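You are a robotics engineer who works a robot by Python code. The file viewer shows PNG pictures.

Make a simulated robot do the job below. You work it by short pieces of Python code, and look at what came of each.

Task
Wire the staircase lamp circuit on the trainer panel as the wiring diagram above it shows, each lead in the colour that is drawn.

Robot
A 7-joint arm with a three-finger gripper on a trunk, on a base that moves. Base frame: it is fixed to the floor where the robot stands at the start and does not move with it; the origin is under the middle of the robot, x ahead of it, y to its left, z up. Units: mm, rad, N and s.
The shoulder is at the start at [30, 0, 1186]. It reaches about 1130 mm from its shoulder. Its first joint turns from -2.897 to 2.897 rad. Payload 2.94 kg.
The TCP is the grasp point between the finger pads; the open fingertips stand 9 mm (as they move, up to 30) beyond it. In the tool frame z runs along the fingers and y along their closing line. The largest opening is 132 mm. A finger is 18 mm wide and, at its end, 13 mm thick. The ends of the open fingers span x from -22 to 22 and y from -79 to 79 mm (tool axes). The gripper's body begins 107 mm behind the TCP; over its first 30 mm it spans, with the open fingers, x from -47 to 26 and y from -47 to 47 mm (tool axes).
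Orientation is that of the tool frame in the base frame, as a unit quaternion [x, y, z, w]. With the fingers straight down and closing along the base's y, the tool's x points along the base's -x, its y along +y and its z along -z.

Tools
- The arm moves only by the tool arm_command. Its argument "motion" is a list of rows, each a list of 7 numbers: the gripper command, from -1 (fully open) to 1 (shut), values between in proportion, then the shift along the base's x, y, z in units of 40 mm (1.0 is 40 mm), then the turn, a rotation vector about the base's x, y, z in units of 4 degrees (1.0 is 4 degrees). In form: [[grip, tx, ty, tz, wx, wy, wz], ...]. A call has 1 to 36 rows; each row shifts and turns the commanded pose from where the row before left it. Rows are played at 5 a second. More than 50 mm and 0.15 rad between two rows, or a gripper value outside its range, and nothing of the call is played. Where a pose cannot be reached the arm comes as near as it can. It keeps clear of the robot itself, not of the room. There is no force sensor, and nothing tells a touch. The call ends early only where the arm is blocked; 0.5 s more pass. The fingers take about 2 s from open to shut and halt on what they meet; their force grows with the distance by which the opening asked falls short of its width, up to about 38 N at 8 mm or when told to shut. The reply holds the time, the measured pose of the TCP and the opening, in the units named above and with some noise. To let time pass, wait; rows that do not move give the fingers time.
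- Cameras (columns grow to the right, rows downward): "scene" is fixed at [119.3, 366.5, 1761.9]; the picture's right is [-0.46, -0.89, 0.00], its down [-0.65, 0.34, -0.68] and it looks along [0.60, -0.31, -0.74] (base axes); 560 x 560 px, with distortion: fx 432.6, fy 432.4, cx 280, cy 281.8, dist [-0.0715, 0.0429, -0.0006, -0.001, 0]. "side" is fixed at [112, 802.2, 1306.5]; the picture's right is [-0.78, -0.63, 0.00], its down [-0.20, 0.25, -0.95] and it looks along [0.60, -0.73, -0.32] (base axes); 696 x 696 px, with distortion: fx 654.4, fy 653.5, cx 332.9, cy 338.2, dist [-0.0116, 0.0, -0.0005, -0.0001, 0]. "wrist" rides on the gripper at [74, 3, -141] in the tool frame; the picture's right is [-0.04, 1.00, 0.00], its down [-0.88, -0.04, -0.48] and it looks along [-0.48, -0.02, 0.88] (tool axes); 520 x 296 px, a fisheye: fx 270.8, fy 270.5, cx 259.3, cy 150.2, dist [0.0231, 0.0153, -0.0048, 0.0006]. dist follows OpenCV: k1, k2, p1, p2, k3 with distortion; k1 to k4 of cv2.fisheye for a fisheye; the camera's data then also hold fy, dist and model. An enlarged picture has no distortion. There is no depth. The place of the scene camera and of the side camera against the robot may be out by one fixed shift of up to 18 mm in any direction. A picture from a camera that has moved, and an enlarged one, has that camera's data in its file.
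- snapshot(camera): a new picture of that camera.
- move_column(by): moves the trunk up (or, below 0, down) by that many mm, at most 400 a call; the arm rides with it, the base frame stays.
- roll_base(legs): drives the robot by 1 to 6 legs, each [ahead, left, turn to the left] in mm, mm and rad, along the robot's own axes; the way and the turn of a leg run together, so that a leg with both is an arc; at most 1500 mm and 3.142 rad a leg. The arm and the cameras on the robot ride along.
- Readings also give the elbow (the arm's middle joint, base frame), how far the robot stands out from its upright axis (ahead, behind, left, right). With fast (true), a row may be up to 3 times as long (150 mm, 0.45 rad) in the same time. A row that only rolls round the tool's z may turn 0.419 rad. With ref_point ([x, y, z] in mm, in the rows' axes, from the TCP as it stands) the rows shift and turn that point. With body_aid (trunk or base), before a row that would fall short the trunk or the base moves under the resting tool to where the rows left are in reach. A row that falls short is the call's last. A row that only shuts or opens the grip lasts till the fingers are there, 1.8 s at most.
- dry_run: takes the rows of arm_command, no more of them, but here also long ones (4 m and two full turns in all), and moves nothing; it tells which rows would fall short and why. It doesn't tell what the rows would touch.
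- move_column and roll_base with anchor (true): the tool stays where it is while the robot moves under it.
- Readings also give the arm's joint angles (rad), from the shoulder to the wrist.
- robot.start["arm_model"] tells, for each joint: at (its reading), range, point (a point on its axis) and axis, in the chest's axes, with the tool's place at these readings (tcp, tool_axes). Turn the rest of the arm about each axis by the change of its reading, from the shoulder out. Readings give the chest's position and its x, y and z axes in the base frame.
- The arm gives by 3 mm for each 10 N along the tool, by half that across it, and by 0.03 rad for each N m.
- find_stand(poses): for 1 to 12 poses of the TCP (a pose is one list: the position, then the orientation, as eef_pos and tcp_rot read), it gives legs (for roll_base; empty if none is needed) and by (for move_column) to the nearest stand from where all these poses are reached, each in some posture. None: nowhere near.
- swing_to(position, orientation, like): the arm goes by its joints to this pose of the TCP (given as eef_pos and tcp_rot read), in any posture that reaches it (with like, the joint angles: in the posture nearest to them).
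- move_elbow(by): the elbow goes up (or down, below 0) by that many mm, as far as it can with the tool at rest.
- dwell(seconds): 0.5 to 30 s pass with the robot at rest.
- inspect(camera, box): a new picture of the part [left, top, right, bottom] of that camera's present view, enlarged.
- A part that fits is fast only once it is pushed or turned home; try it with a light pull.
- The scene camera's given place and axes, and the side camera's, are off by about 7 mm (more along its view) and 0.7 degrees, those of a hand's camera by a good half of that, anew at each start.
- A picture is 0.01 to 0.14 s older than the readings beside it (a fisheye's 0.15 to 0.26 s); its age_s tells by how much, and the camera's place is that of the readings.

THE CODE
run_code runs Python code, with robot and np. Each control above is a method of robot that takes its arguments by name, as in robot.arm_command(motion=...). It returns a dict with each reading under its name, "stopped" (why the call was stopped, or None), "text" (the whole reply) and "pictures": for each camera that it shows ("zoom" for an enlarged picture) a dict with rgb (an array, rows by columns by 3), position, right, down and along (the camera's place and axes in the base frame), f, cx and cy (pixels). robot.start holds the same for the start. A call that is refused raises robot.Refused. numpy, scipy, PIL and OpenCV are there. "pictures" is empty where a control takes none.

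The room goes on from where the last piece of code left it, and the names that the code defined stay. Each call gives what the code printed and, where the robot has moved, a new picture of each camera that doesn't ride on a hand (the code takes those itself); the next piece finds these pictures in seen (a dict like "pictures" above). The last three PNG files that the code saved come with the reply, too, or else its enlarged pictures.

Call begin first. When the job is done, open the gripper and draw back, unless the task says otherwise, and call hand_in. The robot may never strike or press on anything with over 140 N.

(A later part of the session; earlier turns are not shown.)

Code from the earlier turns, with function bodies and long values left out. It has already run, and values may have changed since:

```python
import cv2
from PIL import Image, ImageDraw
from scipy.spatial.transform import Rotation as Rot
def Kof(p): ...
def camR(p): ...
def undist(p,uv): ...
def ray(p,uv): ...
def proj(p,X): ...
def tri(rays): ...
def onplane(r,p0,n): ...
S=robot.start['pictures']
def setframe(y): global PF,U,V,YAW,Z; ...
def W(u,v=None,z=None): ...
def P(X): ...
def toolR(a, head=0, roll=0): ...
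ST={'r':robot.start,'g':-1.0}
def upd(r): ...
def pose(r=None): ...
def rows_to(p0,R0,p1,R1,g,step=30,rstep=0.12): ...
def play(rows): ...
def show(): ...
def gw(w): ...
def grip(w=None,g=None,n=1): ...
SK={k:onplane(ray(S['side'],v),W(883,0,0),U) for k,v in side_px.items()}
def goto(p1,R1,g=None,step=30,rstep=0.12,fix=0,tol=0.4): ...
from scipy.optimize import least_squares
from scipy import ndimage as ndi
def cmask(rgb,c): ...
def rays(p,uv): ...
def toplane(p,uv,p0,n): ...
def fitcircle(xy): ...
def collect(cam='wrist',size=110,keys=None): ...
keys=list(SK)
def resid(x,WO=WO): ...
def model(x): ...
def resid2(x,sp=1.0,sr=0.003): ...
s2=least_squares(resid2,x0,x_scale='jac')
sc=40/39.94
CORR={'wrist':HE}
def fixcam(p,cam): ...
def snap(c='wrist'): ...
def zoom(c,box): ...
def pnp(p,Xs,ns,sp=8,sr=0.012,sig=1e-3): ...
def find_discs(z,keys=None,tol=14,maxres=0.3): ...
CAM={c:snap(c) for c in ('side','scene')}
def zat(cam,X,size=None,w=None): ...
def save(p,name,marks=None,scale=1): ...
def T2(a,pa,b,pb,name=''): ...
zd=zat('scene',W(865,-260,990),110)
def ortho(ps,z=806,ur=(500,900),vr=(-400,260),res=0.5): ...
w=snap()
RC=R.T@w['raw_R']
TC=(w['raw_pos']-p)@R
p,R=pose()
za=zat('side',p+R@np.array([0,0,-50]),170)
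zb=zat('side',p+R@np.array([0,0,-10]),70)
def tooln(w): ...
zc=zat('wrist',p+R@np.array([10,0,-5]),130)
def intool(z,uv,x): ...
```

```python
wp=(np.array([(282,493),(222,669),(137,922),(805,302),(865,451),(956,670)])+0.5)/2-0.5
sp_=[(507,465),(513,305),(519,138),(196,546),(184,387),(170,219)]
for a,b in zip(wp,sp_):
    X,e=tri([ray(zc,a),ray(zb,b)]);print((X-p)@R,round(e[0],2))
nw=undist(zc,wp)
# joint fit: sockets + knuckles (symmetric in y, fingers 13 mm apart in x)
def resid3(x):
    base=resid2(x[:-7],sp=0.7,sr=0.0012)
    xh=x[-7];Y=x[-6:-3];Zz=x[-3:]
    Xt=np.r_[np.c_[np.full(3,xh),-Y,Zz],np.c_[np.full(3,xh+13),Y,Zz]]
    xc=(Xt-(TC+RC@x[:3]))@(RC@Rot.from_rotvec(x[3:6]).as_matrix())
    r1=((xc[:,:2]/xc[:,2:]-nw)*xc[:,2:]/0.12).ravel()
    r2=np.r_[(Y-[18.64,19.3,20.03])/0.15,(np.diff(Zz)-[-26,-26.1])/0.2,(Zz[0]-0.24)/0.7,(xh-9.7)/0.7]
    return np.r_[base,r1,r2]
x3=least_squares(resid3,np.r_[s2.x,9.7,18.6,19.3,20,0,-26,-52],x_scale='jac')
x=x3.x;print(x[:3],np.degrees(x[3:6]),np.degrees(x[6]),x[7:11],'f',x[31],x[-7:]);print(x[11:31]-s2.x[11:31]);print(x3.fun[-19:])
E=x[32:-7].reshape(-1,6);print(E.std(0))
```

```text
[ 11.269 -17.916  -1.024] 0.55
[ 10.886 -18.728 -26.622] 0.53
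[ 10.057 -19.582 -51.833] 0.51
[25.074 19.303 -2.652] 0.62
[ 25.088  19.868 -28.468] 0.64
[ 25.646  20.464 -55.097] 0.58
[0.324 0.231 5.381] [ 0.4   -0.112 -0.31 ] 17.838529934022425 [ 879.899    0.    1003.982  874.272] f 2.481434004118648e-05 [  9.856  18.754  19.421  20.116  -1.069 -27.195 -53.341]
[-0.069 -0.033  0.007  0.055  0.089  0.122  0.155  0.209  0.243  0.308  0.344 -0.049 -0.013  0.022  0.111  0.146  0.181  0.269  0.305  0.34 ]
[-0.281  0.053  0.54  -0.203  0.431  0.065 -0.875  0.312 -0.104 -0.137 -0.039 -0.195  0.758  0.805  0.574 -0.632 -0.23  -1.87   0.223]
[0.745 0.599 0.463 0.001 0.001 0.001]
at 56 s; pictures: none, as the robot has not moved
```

```python
HE=(x[:3].copy(),Rot.from_rotvec(x[3:6]).as_matrix());CORR['wrist']=HE
setframe(x[6]);UP=x[7];vs=x[11:31];vm=vs.mean()
for i,k in enumerate(keys): SK[k]=W(UP,vm+(vs[i]-vm)*sc,1004.1 if i<11 else 874.1)
goto(W(600,-60,1100),toolR(60,0),g=gw(20));upd(robot.dwell(seconds=0.5))
for cam,size in (('side',110),('scene',90)):
    w=snap(cam);got={}
    for k in keys:
        if k in got: continue
        xx,yy=proj(w,SK[k])[0]
        z=zoom(cam,[xx-20,yy-size*0.7,xx-20+size,yy+size*0.3]);got={**find_discs(z,maxres=0.7),**got}
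    ks=list(got);y,res=pnp(S[cam],np.array([SK[k] for k in ks]),np.array([got[k][0] for k in ks]),sp=12,sig=1e-4)
    print(cam,len(ks),y[:3],np.degrees(y[3:]),res.std()*1000)
    CORR[cam]=(y[:3],Rot.from_rotvec(y[3:]).as_matrix())
CAM={c:snap(c) for c in ('side','scene')}
from scipy.spatial import ConvexHull
def sphere_pts(n=26):
    a=np.array([[i,j,k] for i in(0,.5,1) for j in(0,.5,1) for k in(0,.5,1) if max(i,j,k)==1],float);return a/np.linalg.norm(a,axis=1)[:,None]
SP=sphere_pts()
DIM=dict(L=30.,w=12.,h=12.,r=1.5,pin=18.)
def body_pts(D=DIM):
    out=[]
    for sx in(-1,1):
        for sy in(-1,1):
            for sz in(-1,1):
                s=np.array([sx,sy,sz]);out.append(s*(np.array([D['L'],D['w'],D['h']])/2-D['r'])+s*SP*D['r']+[-D['L']/2,0,0])
    return np.vstack(out)
def ring(x,r,n=16):
    t=np.linspace(0,2*np.pi,n,endpoint=False);return np.c_[np.full(n,x),r*np.cos(t),r*np.sin(t)]
REL=np.vstack([ring(-30,3.6),ring(-38,2.5)]);PIN=np.vstack([ring(0,2),ring(15.5,2),ring(17.2,1.4),ring(18,0.6)])
def hull(xy): return xy[ConvexHull(xy).vertices]
def sdist(h,pts):
    e=np.roll(h,-1,0)-h;L2=(e**2).sum(1);d=pts[:,None]-h[None]
    t=np.clip((d*e).sum(2)/L2,0,1);dist=np.linalg.norm(d-t[...,None]*e,axis=2).min(1)
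    inside=((e[:,0]*d[...,1]-e[:,1]*d[...,0])>=0).all(1)
    return np.where(inside,-dist,dist)
def contour_pts(z,c,X,Rp,margin):
    bl=cv2.GaussianBlur(z['rgb'],(0,0),0.7);m=cmask(bl,c).astype(np.uint8)
    m=cv2.morphologyEx(m,cv2.MORPH_CLOSE,np.ones((3,3),np.uint8))
    cs,_=cv2.findContours(m,cv2.RETR_EXTERNAL,cv2.CHAIN_APPROX_NONE)
    h=hull(proj(z,X+body_pts()@Rp.T));mm=np.linalg.norm(X-z['position'])/z['f']
    cs=[c[:,0].astype(float) for c in cs if len(c)>40]
    if not cs: return np.zeros((0,2)),mm
    pts=np.vstack(cs)[::2];H,Wd=m.shape
    pts=pts[(pts.min(1)>1)&(pts[:,0]<Wd-2)&(pts[:,1]<H-2)]
    d=sdist(h,pts)*mm;keep=np.abs(d)<margin
    for part in (REL,PIN):
        keep&=sdist(hull(proj(z,X+part@Rp.T)),pts)*mm>0.6
    return pts[keep],mm
def plugR(head,pitch=0,roll=0): return PF@Rot.from_euler('ZYX',[head,-pitch,roll],degrees=True).as_matrix()
def fit_plug(zs,c,q0,free,sig=None,margins=(6,2.5,1.2)):
    # q = u,v,z of the pin's base, heading, pitch, roll
    q=np.array(q0,float);free=list(free);q00=q.copy();sig=np.array(sig if sig is not None else [20,20,20,30,30,30.])
    for mg in margins:
        cp=[contour_pts(z,c,W(q[:3]),plugR(*q[3:]),mg) for z in zs]
        def f(y):
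            qq=q.copy();qq[free]=y;B=W(qq[:3])+body_pts()@plugR(*qq[3:]).T
            return np.concatenate([sdist(hull(proj(z,B)),pts)*mm+0.5*mm for z,(pts,mm) in zip(zs,cp) if len(pts)]+[((qq-q00)/sig)[free]])
        s=least_squares(f,q[free],loss='cauchy',f_scale=mg/5,diff_step=None,x_scale=1.0);q[free]=s.x
    return q,float(np.median(np.abs(s.fun))),[len(a) for a,b in cp]
def overlay(z,q,crop=None,size=348):
    im=z['rgb'].copy();X=W(q[:3]);Rp=plugR(*q[3:])
    for part in (body_pts(),REL,PIN):
        h=hull(proj(z,X+part@Rp.T));cv2.polylines(im,[(h*16).astype(np.int32)],True,(0,255,255),1,cv2.LINE_AA,4)
    if crop:
        c=proj(z,X-10*Rp[:,0])[0];r=int(crop*z['f']/np.linalg.norm(X-z['position'])/2)
        im=np.array(Image.fromarray(im).crop((int(c[0])-r,int(c[1])-r,int(c[0])+r,int(c[1])+r)))
    return np.array(Image.fromarray(im).resize((size,size),Image.LANCZOS))
def sheet(ims,name='s.png'): Image.fromarray(np.hstack(ims)).save(name)
ims=[]
for c,q0 in (('r',[549,130,805.5,90,0,0]),('g',[780,152,805.5,90,0,0]),('g',[780,-301,805.5,-90,0,0]),('r',[842,-294,805.5,-90,0,0])):
    Xc=W(q0[:3]);zs=[zat('side',Xc),zat('scene',Xc)]
    q,e,n=fit_plug(zs,c,q0,range(6));print(q,e,n);ims.append(np.vstack([overlay(z,q,70,300) for z in zs]))
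sheet(ims)
```

```text
side 20 [ 5.969 -9.917  3.285] [-0.247  0.194  0.2  ] 0.024941544092169147
scene 19 [-0.614 -6.354  1.676] [ 0.185 -0.223  0.066] 0.049490716746676995
[549.595 129.97  806.211  91.457   3.462  -2.129] 0.09355304106162171 [154, 78]
[777.826 151.401 806.488  93.977   5.925 -12.807] 0.1683392345462933 [126, 69]
[ 781.772 -300.907  803.299  -89.143   -0.908   21.821] 0.13978587451893956 [63, 0]
[ 841.034 -290.819  804.837  -90.037   -3.927    6.024] 0.17852841407508918 [83, 59]
at 59 s; pictures: scene, side, s.png
```

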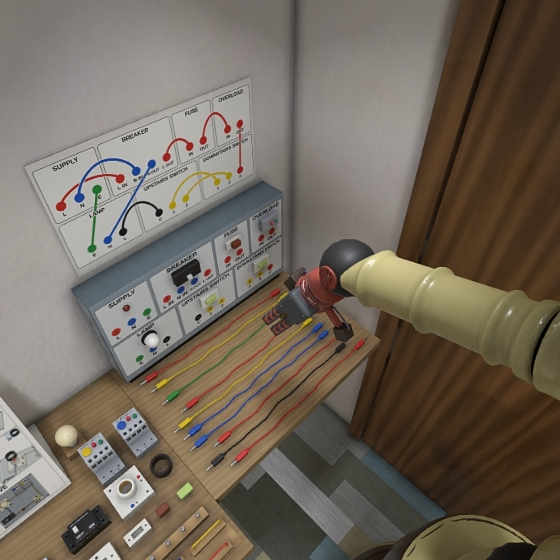

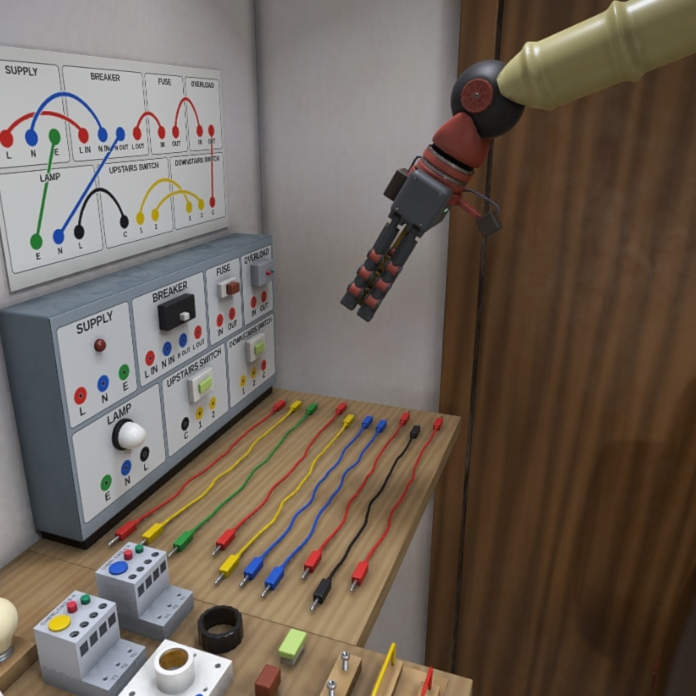

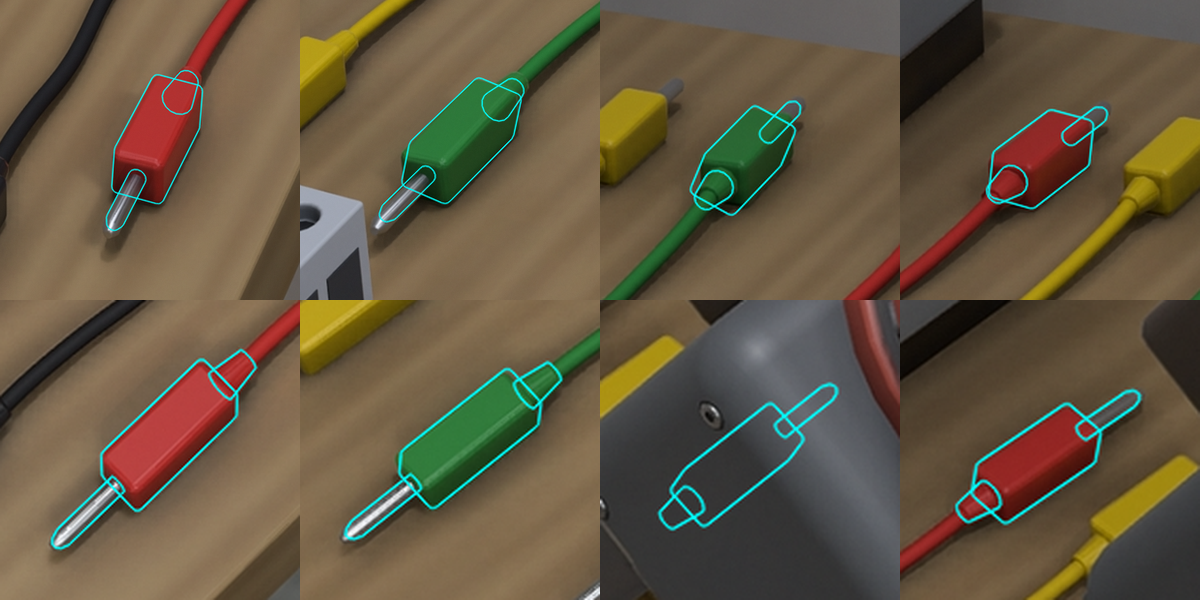

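```python
TZ=799.5;TIP=29.0
def boxpts(lo,hi,st=4):
    ax=[np.linspace(l,h,max(2,int(np.ceil((h-l)/st))+1)) for l,h in zip(lo,hi)]
    g=np.stack(np.meshgrid(*ax,indexing='ij'),-1).reshape(-1,3)
    return g[(np.isclose(g,lo)|np.isclose(g,hi)).any(1)]
_hp={}
def handpts(w):
    w=round(w)
    if w in _hp: return _hp[w]
    o=[];h=w/2
    for (x0,x1,s) in ((-22,-4,1),(4,22,1),(-9,9,-1)):
        for (z0,z1,t,e) in ((8,29,13,0),(-60,8,20.5,1)):
            ys=sorted([s*h,s*(h+t)]);o.append(boxpts((x0-e,ys[0],z0),(x1+e,ys[1],z1),3))
        for zz in range(-110,-55,6):
            f=(zz+55)/-55;yo=(h+20.5)*(1-f)+42*f;ys=sorted([s*(yo-14),s*yo]);o.append(boxpts((x0,ys[0],zz),(x1,ys[1],zz+1),6))
    o.append(boxpts((-26,-47,-165),(26,47,-107),8));o.append(boxpts((-48,-25,-170),(-26,25,-112),8))
    o.append(boxpts((58,-14,-175),(98,20,-133),8));o.append(boxpts((26,-8,-195),(80,12,-160),8))
    t=np.linspace(0,2*np.pi,20,endpoint=False)
    for zz,r in ((-175,38),(-200,38),(-225,38),(-245,44),(-268,50),(-290,44),(-310,25)): o.append(np.c_[r*np.cos(t),r*np.sin(t),np.full(20,zz)])
    _hp[w]=np.vstack(o);return _hp[w]
OB={'panel':((UP,-350,790),(970,205,1105)),'wallR':((-500,-900,0),(1200,-450,2500)),'wallB':((960,-900,0),(1200,900,2500)),
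'table':((517,-361,770),(970,900,TZ)),'contactors':((690,220,790),(830,360,885)),'ring':((630,230,790),(690,290,825)),
'brk':((UP-16.5,-60,1036),(UP,12,1076)),'toggle':((UP-23,-31,1041),(UP,-17,1054)),'fuseb':((UP-9,-193,1042),(UP,-145,1070)),'fuse':((UP-21.5,-184,1046),(UP,-156,1064)),
'ovl':((UP-18.5,-314,1035),(UP,-256,1078)),'ovbtn':((UP-27.5,-303,1049),(UP,-277,1061)),'suplamp':((UP-14,122,1045),(UP,140,1064)),
'swU':((UP-12.5,-103,905),(UP,-41,947)),'rockU':((UP-16.5,-88,916),(UP,-56,934)),'swD':((UP-12.5,-285,905),(UP,-223,947)),'rockD':((UP-16.5,-270,916),(UP,-238,934))}
PLUGGED=[]
def sdbox(Q,lo,hi):
    d=np.maximum(np.array(lo)-Q,Q-np.array(hi));return np.linalg.norm(np.maximum(d,0),axis=1)+np.minimum(d.max(1),0)
def clear(p,R,w=12,skip=()):
    Q=P(p+handpts(w)@R.T);out={k:sdbox(Q,*b).min() for k,b in OB.items() if k not in skip}
    rr=np.hypot(Q[:,1]-108.3,Q[:,2]-924.3);dd=UP-Q[:,0]
    out['lamp']=min(np.hypot(np.maximum(rr-r,0),np.maximum(dd-d,0)).min() for r,d in ((21.5,8),(16.5,17),(14.5,22),(12.5,26),(10.5,29),(7,31.5),(4,33)))
    for k in PLUGGED:
        if k in skip: continue
        q=P(SK[k]);out['plug_'+k]=np.hypot(np.maximum(np.hypot(Q[:,1]-q[1],Q[:,2]-q[2])-7.5,0),np.maximum(dd-42,0)).min()
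    return [(k,round(float(v),1)) for k,v in sorted(out.items(),key=lambda a:a[1])[:3]]
def pathclear(p1,R1,w,skip=(),start=None):
    p0,R0=start or pose();rv=Rot.from_matrix(R1@R0.T).as_rotvec();n=int(max(2,np.linalg.norm(p1-p0)/8,np.linalg.norm(rv)/0.04))
    return min((clear(p0+(p1-p0)*t,Rot.from_rotvec(rv*t).as_matrix()@R0,w,skip)[0] for t in np.linspace(0,1,n+1)[1:]),key=lambda a:a[1])
def go(p1,R1,w=None,step=30,rstep=0.12,fix=0,mind=1.0,skip=(),tol=0.4):
    p1=np.array(p1,float);ww=max(ST['r']['grip_width'],w or 0)
    c=pathclear(p1,R1,ww,skip)
    if c[1]<mind: raise Exception('too close: %s'%(c,))
    g=ST['g'] if w is None else gw(w)
    rows=rows_to(*pose(),p1,R1,g,step,rstep)
    if len(rows)>3:
        t=robot.dry_run(motion=[[g]+[float(a) for a in np.sum(rows,0)[1:]]])['text']
        if 'every row' not in t: raise Exception(t)
    r=goto(p1,R1,g,step,rstep,fix,tol)
    if r.get('stopped'): raise Exception('stopped: '+str(r['stopped']))
    return r
def settle(s=0.6): return upd(robot.dwell(seconds=s))
def grasp_pose(q,a=75,depth=27,lean=0,dz=0.3):
    # q: u,v,z of pin base, heading; returns the TCP pose
    R=toolR(a,q[3],lean);e=plugR(q[3])[:,0]
    F=W(q[0],q[1],TZ+6)-depth*e;p=F-TIP*R[:,2]
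    low=min((p+R@c)[2] for c in ([21,7,TIP],[21,16,TIP-1],[8,-7,TIP],[8,-16,TIP-1]))
    return p+R[:,2]*((TZ+dz-low)/R[2,2]) if abs(lean)>1 else p+Z*(TZ+dz-low),R
qg=[780,-299,805.5,-90,0,0];p1,R1=grasp_pose(qg);print(P(p1),clear(p1,R1,20))
go(W(720,-230,980),toolR(75,-60));go(p1+Z*50,R1);settle();show()
zs=[zat(c,W(qg[:3])) for c in('side','scene','wrist')]
sheet([overlay(z,qg,90,400) for z in zs])
```

```text
[ 780.    -264.494  833.247] [('table', 0.0), ('rockD', 36.6), ('fuse', 36.8)]
t 63.6 tcp(uvz) [ 781.49  -265.986  885.2  ] zaxis [ 0.001 -0.261 -0.965] grip 20.0 q [-0.066, 0.834, 0.061, 1.042, -0.281, 1.145, 1.442] elbow [395.0, 24.4, 1260.0] trunk [-66.0, 474.0]
at 64 s; pictures: scene, side, s.png
```

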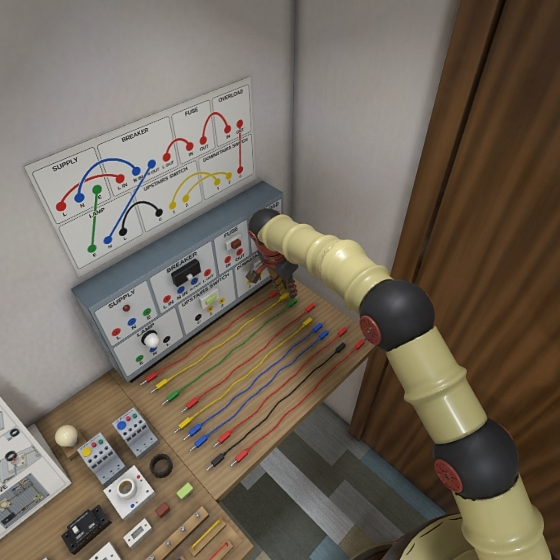

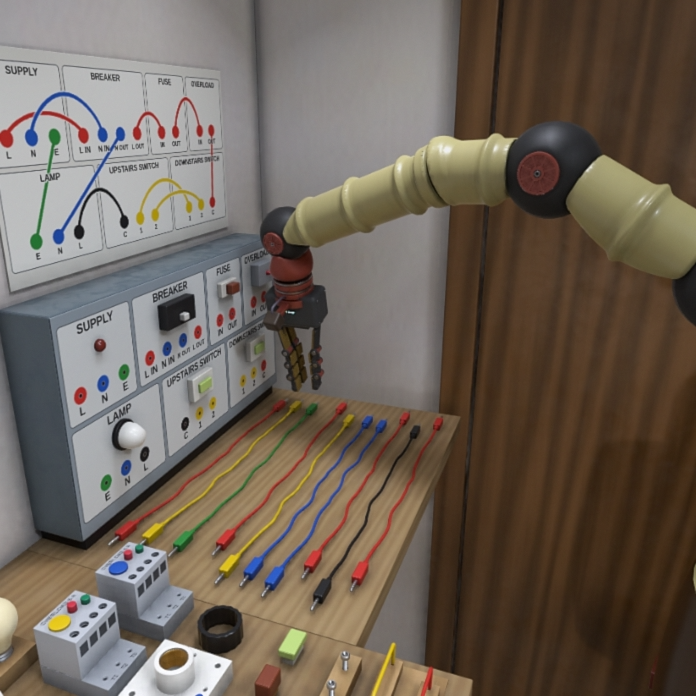

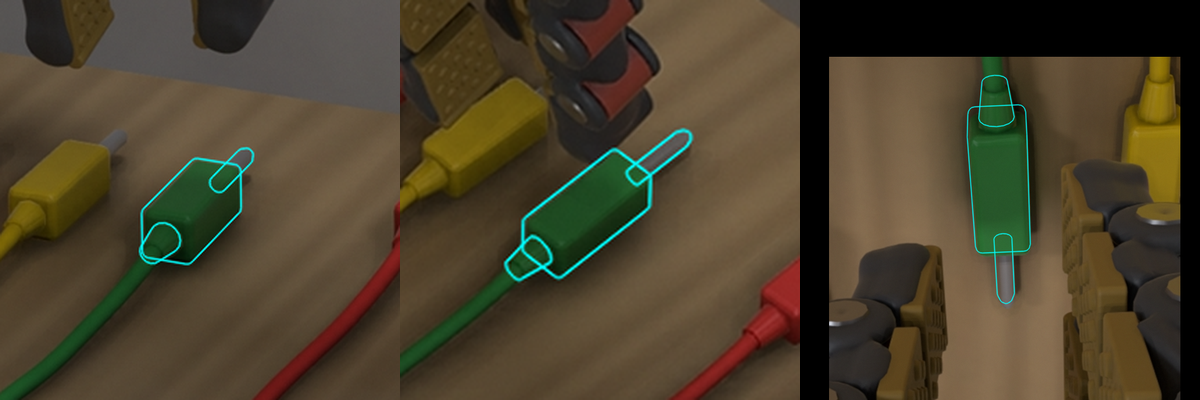

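```python
def cmask2(rgb,c):
    f=rgb.astype(float)+1;s=f.sum(2);r,g,b=f[...,0]/s,f[...,1]/s,f[...,2]/s
    if c=='r': return (r-g>0.25)&(g-b<0.06)
    if c=='g': return (g-r>0.08)&(g-b>0.08)
    if c=='b': return (b-r>0.15)
    if c=='y': return (g-b>0.27)&(r-g<0.15)
    if c=='k': return (s<170)&(r-b<0.1)
def contour_pts(z,c,X,Rp,margin):
    bl=cv2.GaussianBlur(z['rgb'].astype(np.float32),(0,0),0.8);m=cmask2(bl,c).astype(np.uint8)
    m=cv2.morphologyEx(m,cv2.MORPH_CLOSE,np.ones((3,3),np.uint8))
    cs,_=cv2.findContours(m,cv2.RETR_EXTERNAL,cv2.CHAIN_APPROX_NONE)
    h=hull(proj(z,X+body_pts()@Rp.T));mm=np.linalg.norm(X-z['position'])/z['f']
    cs=[c[:,0].astype(float) for c in cs if len(c)>40]
    if not cs: return np.zeros((0,2)),mm
    pts=np.vstack(cs)[::2];H,Wd=m.shape
    pts=pts[(pts.min(1)>1)&(pts[:,0]<Wd-2)&(pts[:,1]<H-2)]
    d=sdist(h,pts)*mm;keep=np.abs(d)<margin
    for part in (REL,PIN):
        keep&=sdist(hull(proj(z,X+part@Rp.T)),pts)*mm>0.6
    return pts[keep],mm
def fitdims(zs,c,q):
    q,e,n=fit_plug(zs,c,q,range(4))
    for it in range(2):
        cp=[contour_pts(z,c,W(q[:3]),plugR(*q[3:]),1.5) for z in zs]
        def f(y):
            D=dict(L=y[4],w=y[5],h=y[6],r=y[7]);B=W(y[:3])+body_pts(D)@plugR(y[3]).T
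            return np.concatenate([sdist(hull(proj(z,B)),pts)*mm+0.3*mm for z,(pts,mm) in zip(zs,cp) if len(pts)])
        s=least_squares(f,np.r_[q[:4],30,12,12,1.5],loss='cauchy',f_scale=0.2);q[:4]=s.x[:4]
    print(s.x,np.median(abs(s.fun)));return q
q=fitdims(zs,'g',qg)
for c,q0 in (('r',[549,130,805.5,90,0,0]),('b',[640,174,805.5,90,0,0]),('y',[700,174,805.5,90,0,0]),('r',[549,-320,805.5,-90,0,0]),('r',[861,160,805.5,90,0,0])):
    fitdims([zat(cc,W(q0[:3])) for cc in('side','scene')],c,q0)
save(zs[2],'a.png')
```

```text
[ 780.222 -300.511  804.99   -89.638   30.097   11.753   11.92     2.067] 0.07122660672510606
[549.807 129.57  805.638  90.43   28.371  11.052  11.853   1.259] 0.10116331639099482
[639.947 173.737 805.202  90.108  29.363  11.506  12.003   1.912] 0.06958043155881063
[700.022 173.492 804.966  90.332  29.062  11.008  11.388   1.294] 0.06212104477018635
[ 550.26  -321.368  805.18   -89.67    28.661   10.899   11.227    1.213] 0.10714309568289156
[861.088 159.773 805.475  87.931  29.153  11.313  11.536   1.713] 0.07935404464729606
at 64 s; pictures: a.png
```

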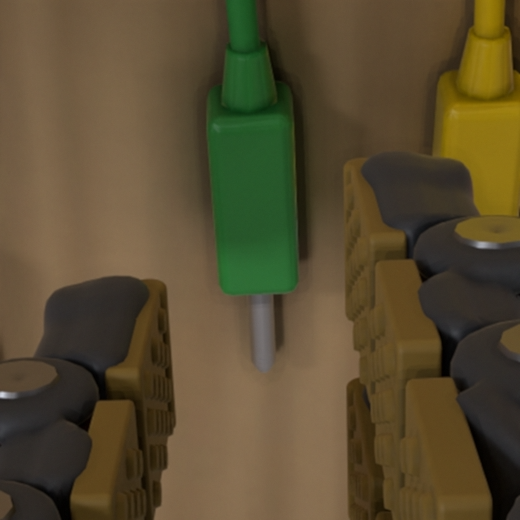

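```python
DIM.update(L=29.6,w=11.7,h=11.7,r=2.0);TZ=799.3;OB['table']=((517,-361,770),(970,900,TZ));ZP=TZ+5.9
def precise(p1,R1,tol=0.35,n=4,verbose=False):
    for i in range(n):
        settle(0.5);p,R=pose();e=p1-p;a=Rot.from_matrix(R1@R.T).magnitude()
        if verbose: print('  err',P(e),round(a,4))
        if np.linalg.norm(e)<tol and a<0.006: break
        if np.linalg.norm(e)>8: raise Exception('far off %s'%P(e))
        if i<n-1: goto(p1,R1 if a>=0.006 else R)
    return P(e)
def look_plug(c,q0,cams=('wrist',),free=(0,1,3)):
    zs=[zat(cc,W(q0[:3])-12*plugR(q0[3])[:,0]) for cc in cams]
    q,e,n=fit_plug(zs,c,q0,free);return q,e,n,zs
q,e,n,zs=look_plug('g',[780,-300,ZP,-90,0,0]);print(q,e,n)
p1,R1=grasp_pose(q)
go(p1+Z*16,R1);print(precise(p1+Z*16,R1,verbose=True))
q,e,n,zs=look_plug('g',q);print(q,e,n)
p1,R1=grasp_pose(q)
go(p1+Z*3,R1,step=5);print(precise(p1+Z*3,R1,verbose=True))
go(p1,R1,step=2,skip=('table',));settle();print(P(pose()[0]-p1))
zs=[zat(cc,W(q[:3])-12*plugR(q[3])[:,0]) for cc in ('side','wrist')]
sheet([overlay(z,q,None,520) for z in zs])
```

```text
[ 780.184 -300.381  805.2    -89.646    0.       0.   ] 0.06706036773635445 [228]
  err [0.304 1.204 1.247] 0.0039
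  err [ 0.102 -0.727 -0.553] 0.0047
  err [ 0.068 -0.506  0.147] 0.0047
  err [ 0.222 -0.03  -0.153] 0.0047
[ 0.222 -0.03  -0.153]
[ 780.464 -298.994  805.2    -89.62     0.       0.   ] 0.10215336086371025 [257]
  err [-0.327  0.463  0.847] 0.01
  err [ 0.523  0.82  -0.353] 0.0056
  err [ 0.825 -0.853 -0.053] 0.0056
  err [-0.508 -0.425 -0.553] 0.0056
[-0.508 -0.425 -0.553]
[ 0.008 -0.15  -0.147]
at 74 s; pictures: scene, side, s.png
```

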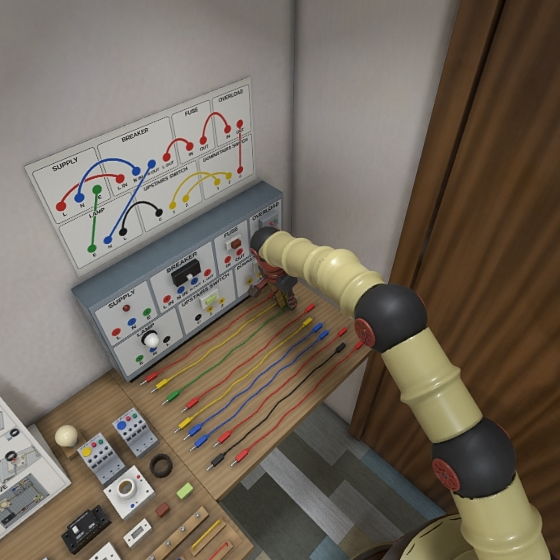

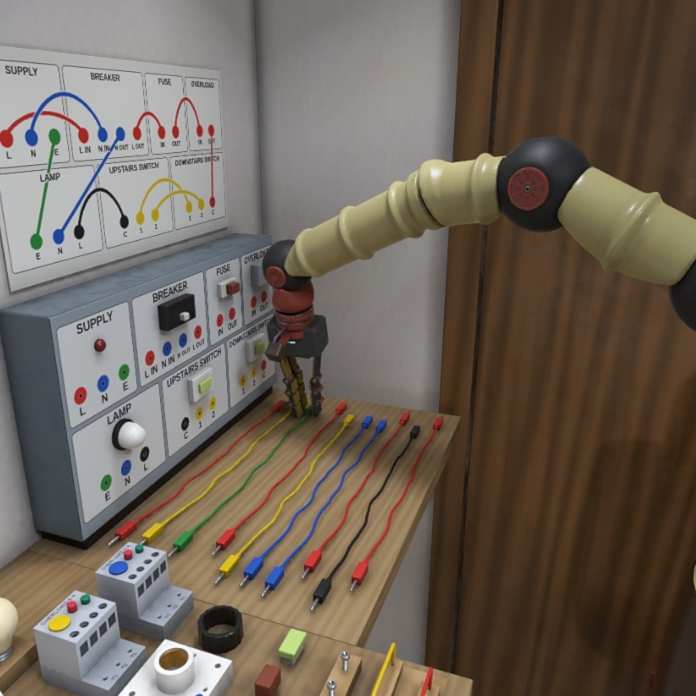

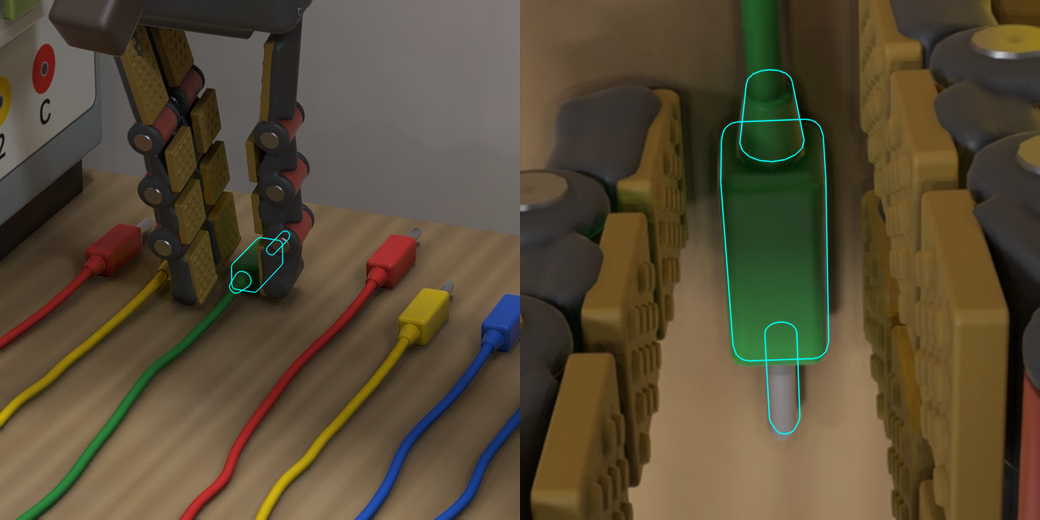

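```python
grip(8,n=2);show();grip(g=1,n=2);show()
pg,Rg=pose()
def q_from(X,Rp):
    e=Rot.from_matrix(PF.T@Rp).as_euler('ZYX',degrees=True);return np.r_[P(X),e[0],-e[1],e[2]]
HOLD=((W(q[:3])-pg)@Rg,Rg.T@plugR(*q[3:]))
def held_q():
    p,R=pose();return q_from(p+R@HOLD[0],R@HOLD[1])
z0=zat('wrist',W(q[:3])-12*plugR(q[3])[:,0])
go(pg+Z*40,Rg,step=8,skip=('table',));settle();show()
qh=held_q()
zs=[zat(cc,W(qh[:3])-12*plugR(qh[3])[:,0]) for cc in ('side','wrist')]
sheet([overlay(z0,q,None,460)]+[overlay(z,qh,c,460) for z,c in zip(zs,(90,None))])
```

```text
t 75.8 tcp(uvz) [ 780.515 -263.466  832.   ] zaxis [ 0.003 -0.259 -0.966] grip 11.8 q [-0.068, 0.859, 0.103, 1.063, -0.29, 1.061, 1.456] elbow [405.1, 24.9, 1242.9] trunk [-66.0, 474.0]
t 76.8 tcp(uvz) [ 780.58  -263.592  831.9  ] zaxis [ 0.002 -0.257 -0.966] grip 11.8 q [-0.068, 0.86, 0.103, 1.061, -0.29, 1.063, 1.456] elbow [404.9, 25.2, 1241.6] trunk [-66.0, 474.0]
t 78.9 tcp(uvz) [ 781.511 -264.942  872.8  ] zaxis [ 0.002 -0.257 -0.966] grip 11.8 q [-0.066, 0.84, 0.077, 1.038, -0.281, 1.129, 1.433] elbow [398.1, 23.7, 1257.5] trunk [-66.0, 474.0]
at 79 s; pictures: scene, side, s.png
```

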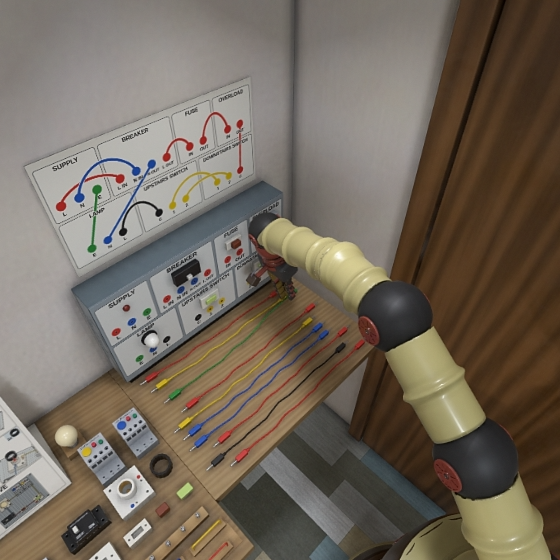

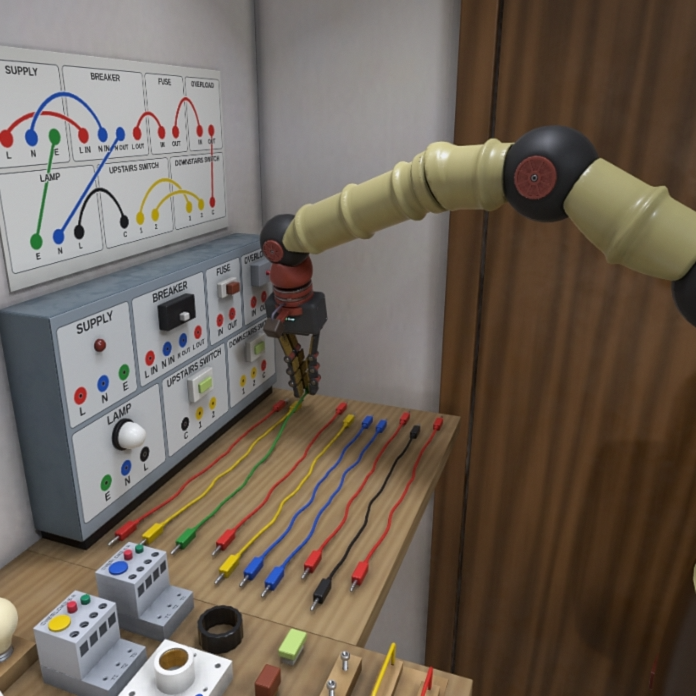

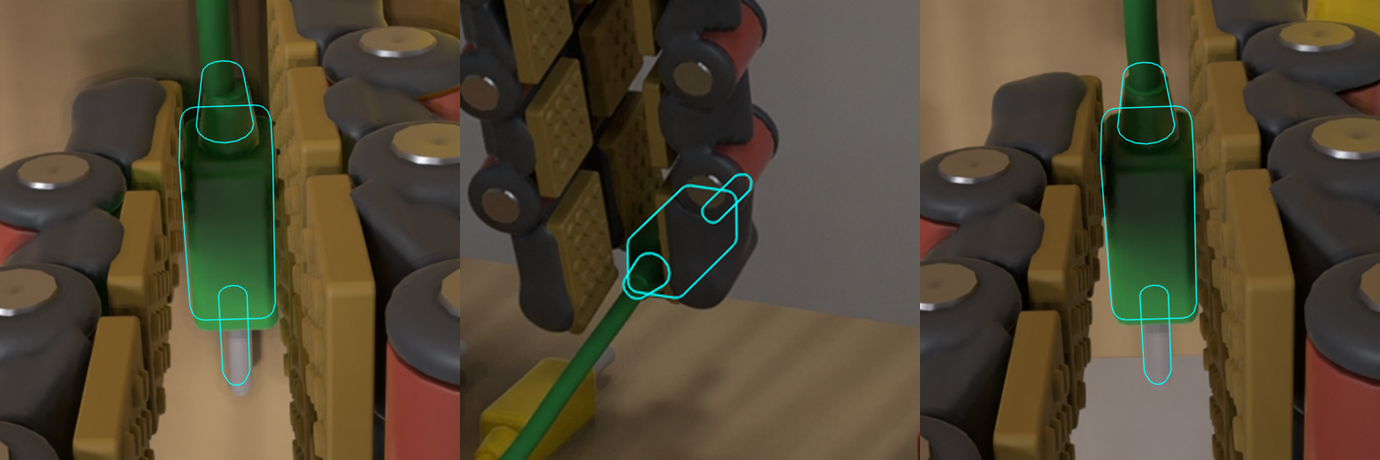

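```python
def path(wps,w=None,step=25,rstep=0.1,mind=3,skip=()):
    cur=pose();rows=[];g=ST['g'] if w is None else gw(w);ST['g']=g;ww=max(ST['r']['grip_width'],w or 0);long=[]
    for p1,R1 in wps:
        c=pathclear(p1,R1,ww,skip,start=cur)
        if c[1]<mind: raise Exception('too close: %s at %s'%(c,P(p1)))
        rr=rows_to(*cur,p1,R1,g,step,rstep);rows+=rr;long.append([g]+[float(a) for a in np.sum(rr,0)[1:]]);cur=(p1,R1)
    t=robot.dry_run(motion=long)['text']
    if 'every row' not in t: raise Exception(t)
    r=play(rows)
    if r.get('stopped'): raise Exception('stopped: '+str(r['stopped']))
    return r
def tcp_for(u,v,z,head,pitch=0,roll=0,back=0):
    # TCP pose that puts the held plug's pin base (or a point 'back' behind it) at u,v,z
    Rp=plugR(head,pitch,roll);R=Rp@HOLD[1].T
    return W(u,v,z)+back*Rp[:,0]-R@HOLD[0],R
wps=[tcp_for(780-50*min(1,th/45),113-362*np.cos(np.radians(th)),ZP+362*np.sin(np.radians(th)),-90,back=38) for th in (15,30,45,60,75,88)]
wps.append(tcp_for(735,113,ZP+470,-90,back=38))
path(wps);settle(1.5);show()
```

```text
Traceback (most recent call last):
  File "code26", line 19, in <module>
    path(wps);settle(1.5);show()
    ~~~~^^^^^
  File "code26", line 9, in path
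    if 'every row' not in t: raise Exception(t)
                             ^^^^^^^^^^^^^^^^^^
Exception: would fall short: row 7 (row 7: joint 6 at its end (1 is at the shoulder); short by 88.0 mm and 0.0 rad; the last pose is in reach with the trunk moved by 100.0 mm; with body_aid the robot looks for a place from which the rows are in reach)
at 79 s; pictures: scene, side
```

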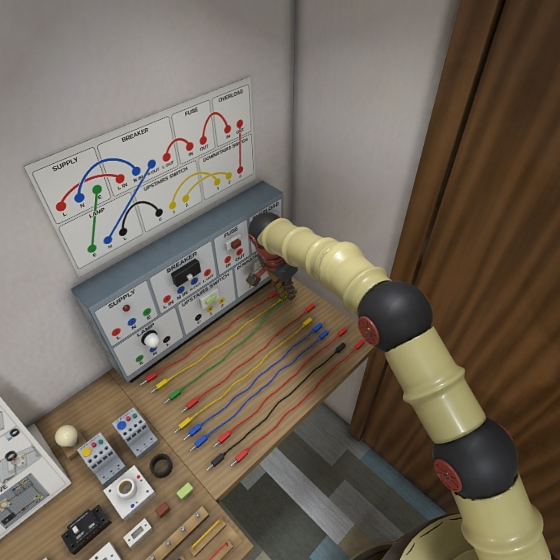

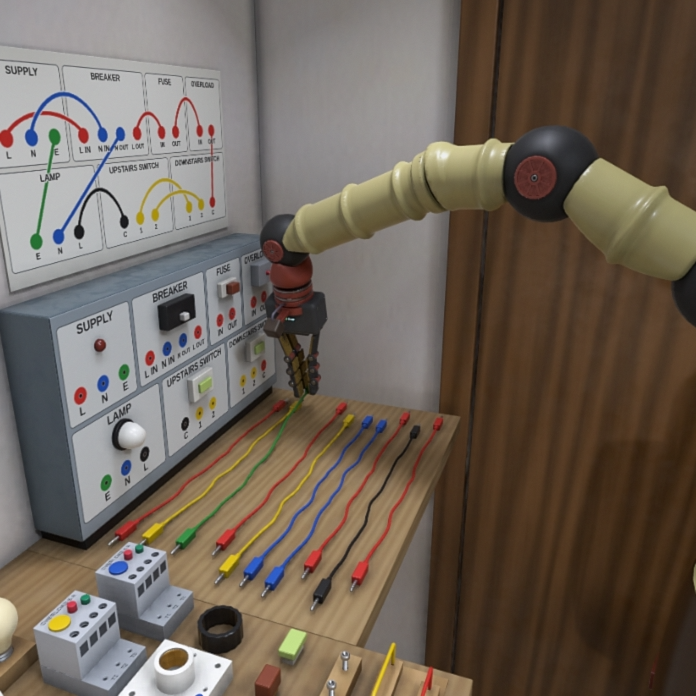

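```python
wps=[tcp_for(780-50*min(1,th/45),113-362*np.cos(np.radians(th)),ZP+362*np.sin(np.radians(th)),-90,pitch=th*0.45,back=38) for th in (15,30,45,60,75,88)]
wps.append(tcp_for(735,113,ZP+460,-90,pitch=45,back=38))
path(wps);settle(1.5);show()
```

```text
Traceback (most recent call last):
  File "code27", line 4, in <module>
    path(wps);settle(1.5);show()
    ~~~~^^^^^
  File "code26", line 9, in path
    if 'every row' not in t: raise Exception(t)
                             ^^^^^^^^^^^^^^^^^^
Exception: would fall short: row 7 (row 7: joint 6 at its end (1 is at the shoulder); short by 96.0 mm and 0.105 rad; the last pose is in reach with the trunk moved by 150.0 mm; with body_aid the robot looks for a place from which the rows are in reach)
at 79 s; pictures: scene, side
```

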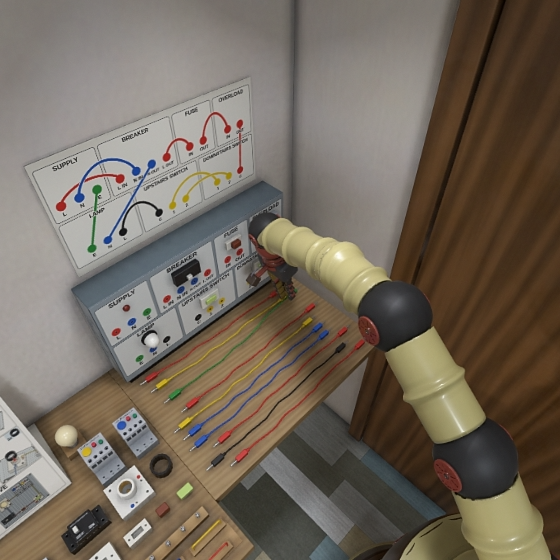

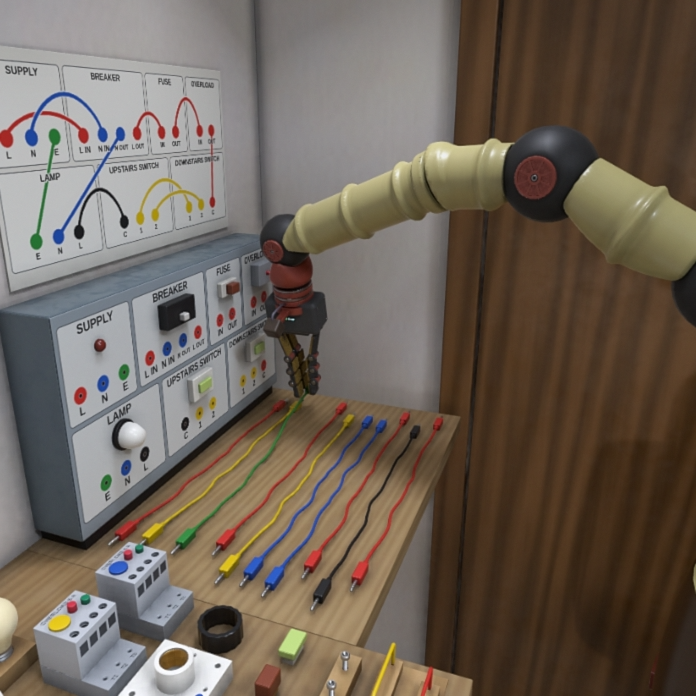

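```python
wps=[tcp_for(780-50*min(1,th/45),113-362*np.cos(np.radians(th)),ZP+362*np.sin(np.radians(th)),-90,pitch=th*0.2,roll=th*0.4,back=38) for th in (15,30,45,60,75,88)]
wps.append(tcp_for(735,113,ZP+460,-90,pitch=20,roll=40,back=38))
path(wps);settle(1.5);show()
```

```text
t 86.4 tcp(uvz) [ 715.875  119.34  1285.4  ] zaxis [ 0.622 -0.498 -0.604] grip 11.8 q [-0.777, 0.236, 0.08, 1.288, -0.885, 1.206, 2.197] elbow [145.5, 113.8, 1422.3] trunk [-70.0, 470.0]
at 86 s; pictures: scene, side
```

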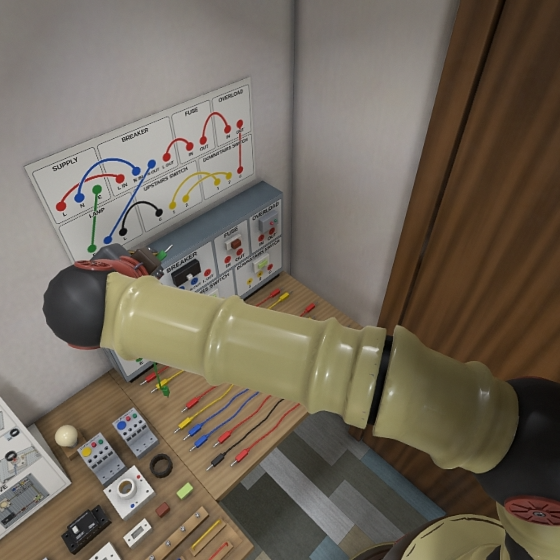

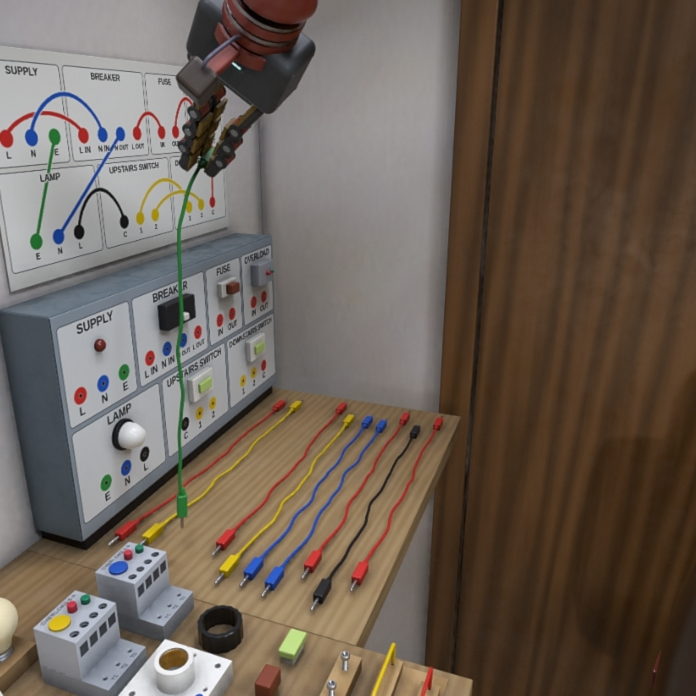

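```python
X=T2(CAM['side'],(182,504),CAM['scene'],(165,388),'hanging body')
qh=held_q();print(qh,P(W(qh[:3])-38*plugR(*qh[3:])[:,0]))
za=zat('side',X);zb=zat('scene',X)
q,e,n=fit_plug([za,zb],'g',np.r_[P(X)-[0,0,15],0,-85,0],range(6),sig=[20,20,20,90,30,90]);print(q,e,n)
zc=zat('side',W(qh[:3])-Z*30,170)
sheet([overlay(za,q,90,400),overlay(zb,q,90,400),overlay(zc,qh,None,400)])
```

```text
hanging body [768.51  149.431 870.636] 2.1
[ 732.684   78.936 1278.244  -90.224   20.159   40.202] [ 732.823  114.607 1265.148]
[ 757.232  155.58   862.57   -48.894 -100.45   -47.322] 0.168341713019985 [77, 58]
at 89 s; pictures: s.png
```

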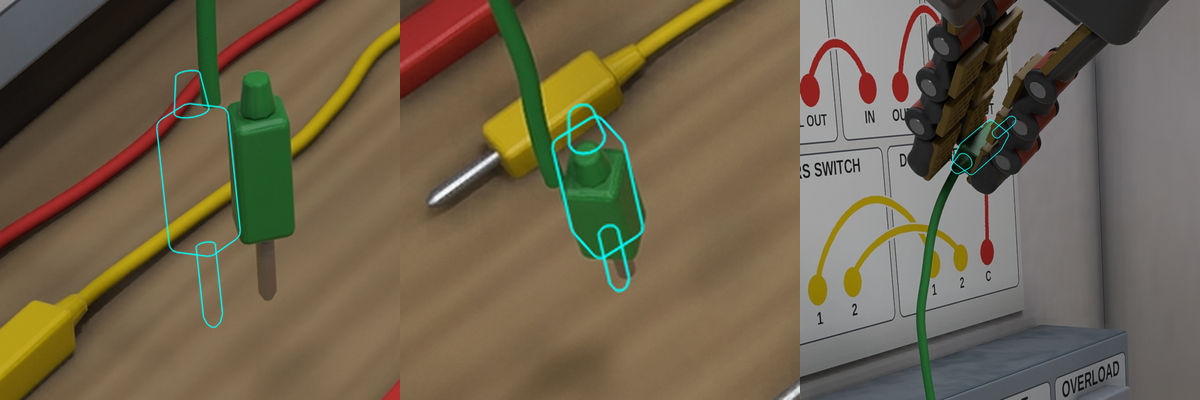

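```python
path([tcp_for(650,85,ZP+450,-90,pitch=20,roll=25,back=38)],step=6)
settle(8)
def blob(c,cam,X,size=116):
    z=zat(cam,X,size);m=cmask2(cv2.GaussianBlur(z['rgb'].astype(np.float32),(0,0),1),c)
    dt=ndi.distance_transform_edt(m);k=dt>0.75*dt.max();yy,xx=np.nonzero(k);return z,(xx.mean(),yy.mean())
for i in range(5):
    z,pp=blob('g','side',W(655,120,860));print(P(onplane(ray(z,pp),W(0,120,0),V)));settle(0.5)
save(z,'a.png')
```

```text
[660.255 120.    861.315]
[660.259 120.    861.329]
[660.256 120.    861.319]
[660.245 120.    861.255]
[660.254 120.    861.325]
at 106 s; pictures: scene, side, a.png
```

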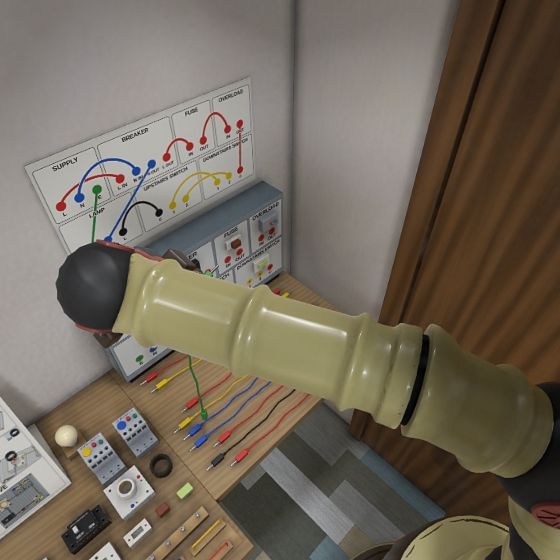

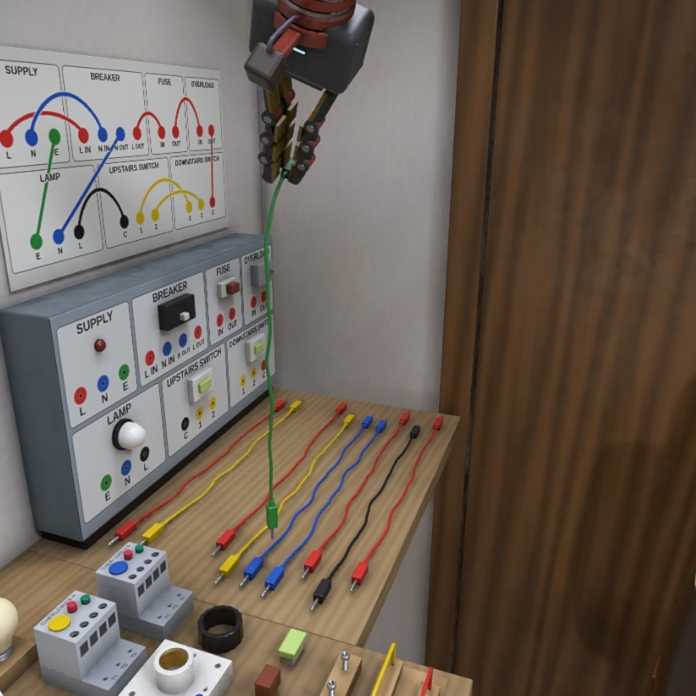

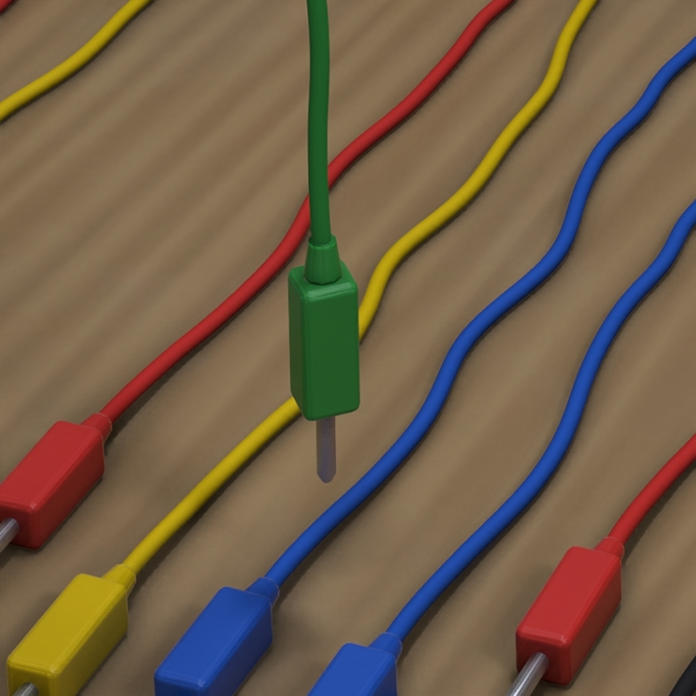

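```python
z2,pp2=blob('g','scene',W(655,120,860),60);X=T2(z,pp,z2,pp2,'hang');qh=held_q();E=P(W(qh[:3])-38*plugR(*qh[3:])[:,0]);print(E,P(X)-E)
off=P(X)-E
u0=654-off[0];v0=120-off[1];zt=TZ+33-off[2]
wps=[tcp_for(u0,v0,zt+3,-90,pitch=20,roll=25,back=38),tcp_for(u0,v0-15,zt-6,-90,pitch=20,roll=25,back=38),tcp_for(u0+2,v0-50,zt-24,-90,pitch=20,roll=22,back=38)]
path(wps,step=6)
wps=[tcp_for(654,64-372*np.cos(np.radians(th)),ZP+372*np.sin(np.radians(th)),-90,pitch=th*0.25,roll=th*0.25,back=38) for th in (75,65,55,45,35,25,15,8)]
path(wps,step=15);settle();show()
```

```text
hang [657.862 124.945 865.099] 0.17
[ 650.838   85.003 1253.222] [   7.023   39.942 -388.123]
t 119.5 tcp(uvz) [ 653.15  -304.734  883.6  ] zaxis [ 0.03  -0.287 -0.958] grip 11.8 q [0.033, 0.447, 0.298, 1.403, -0.342, 0.885, 1.433] elbow [308.5, -10.3, 1335.8] trunk [-62.0, 478.0]
at 119 s; pictures: scene, side, 297_zoom.png
```

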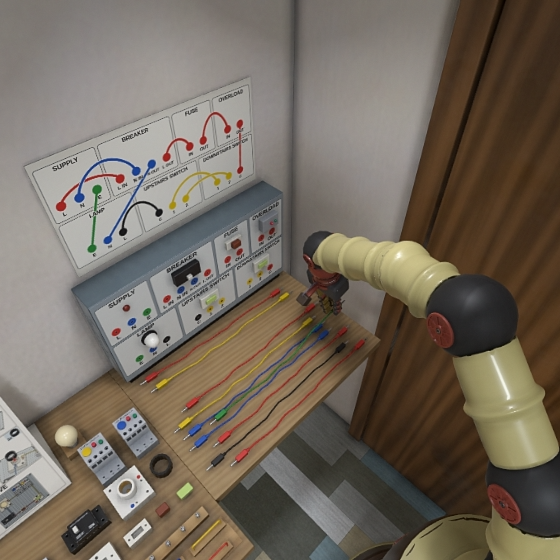

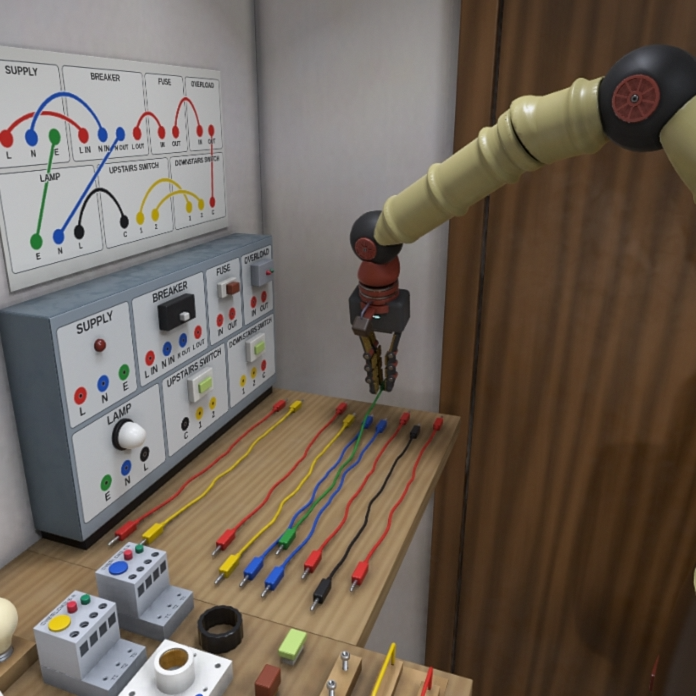

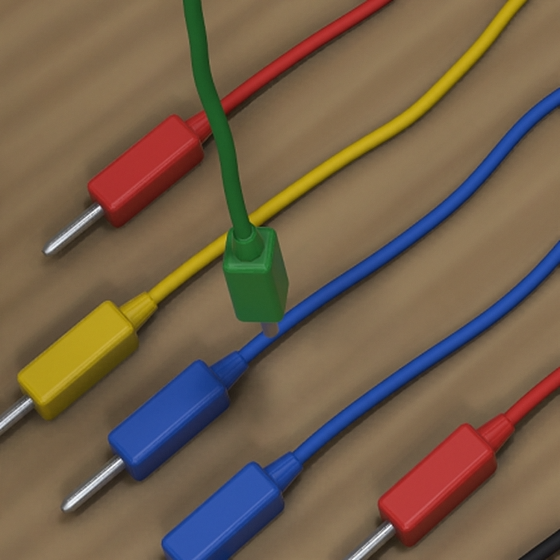

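```python
path([tcp_for(655,-353,ZP+30,-90)],step=10);settle()
zs=[zoom('wrist',[130,0,400,270])]
ortho(zs,z=ZP,ur=(590,740),vr=(-380,-220),res=0.25).save('a.png')
```

```text
at 121 s; pictures: scene, side, a.png
```

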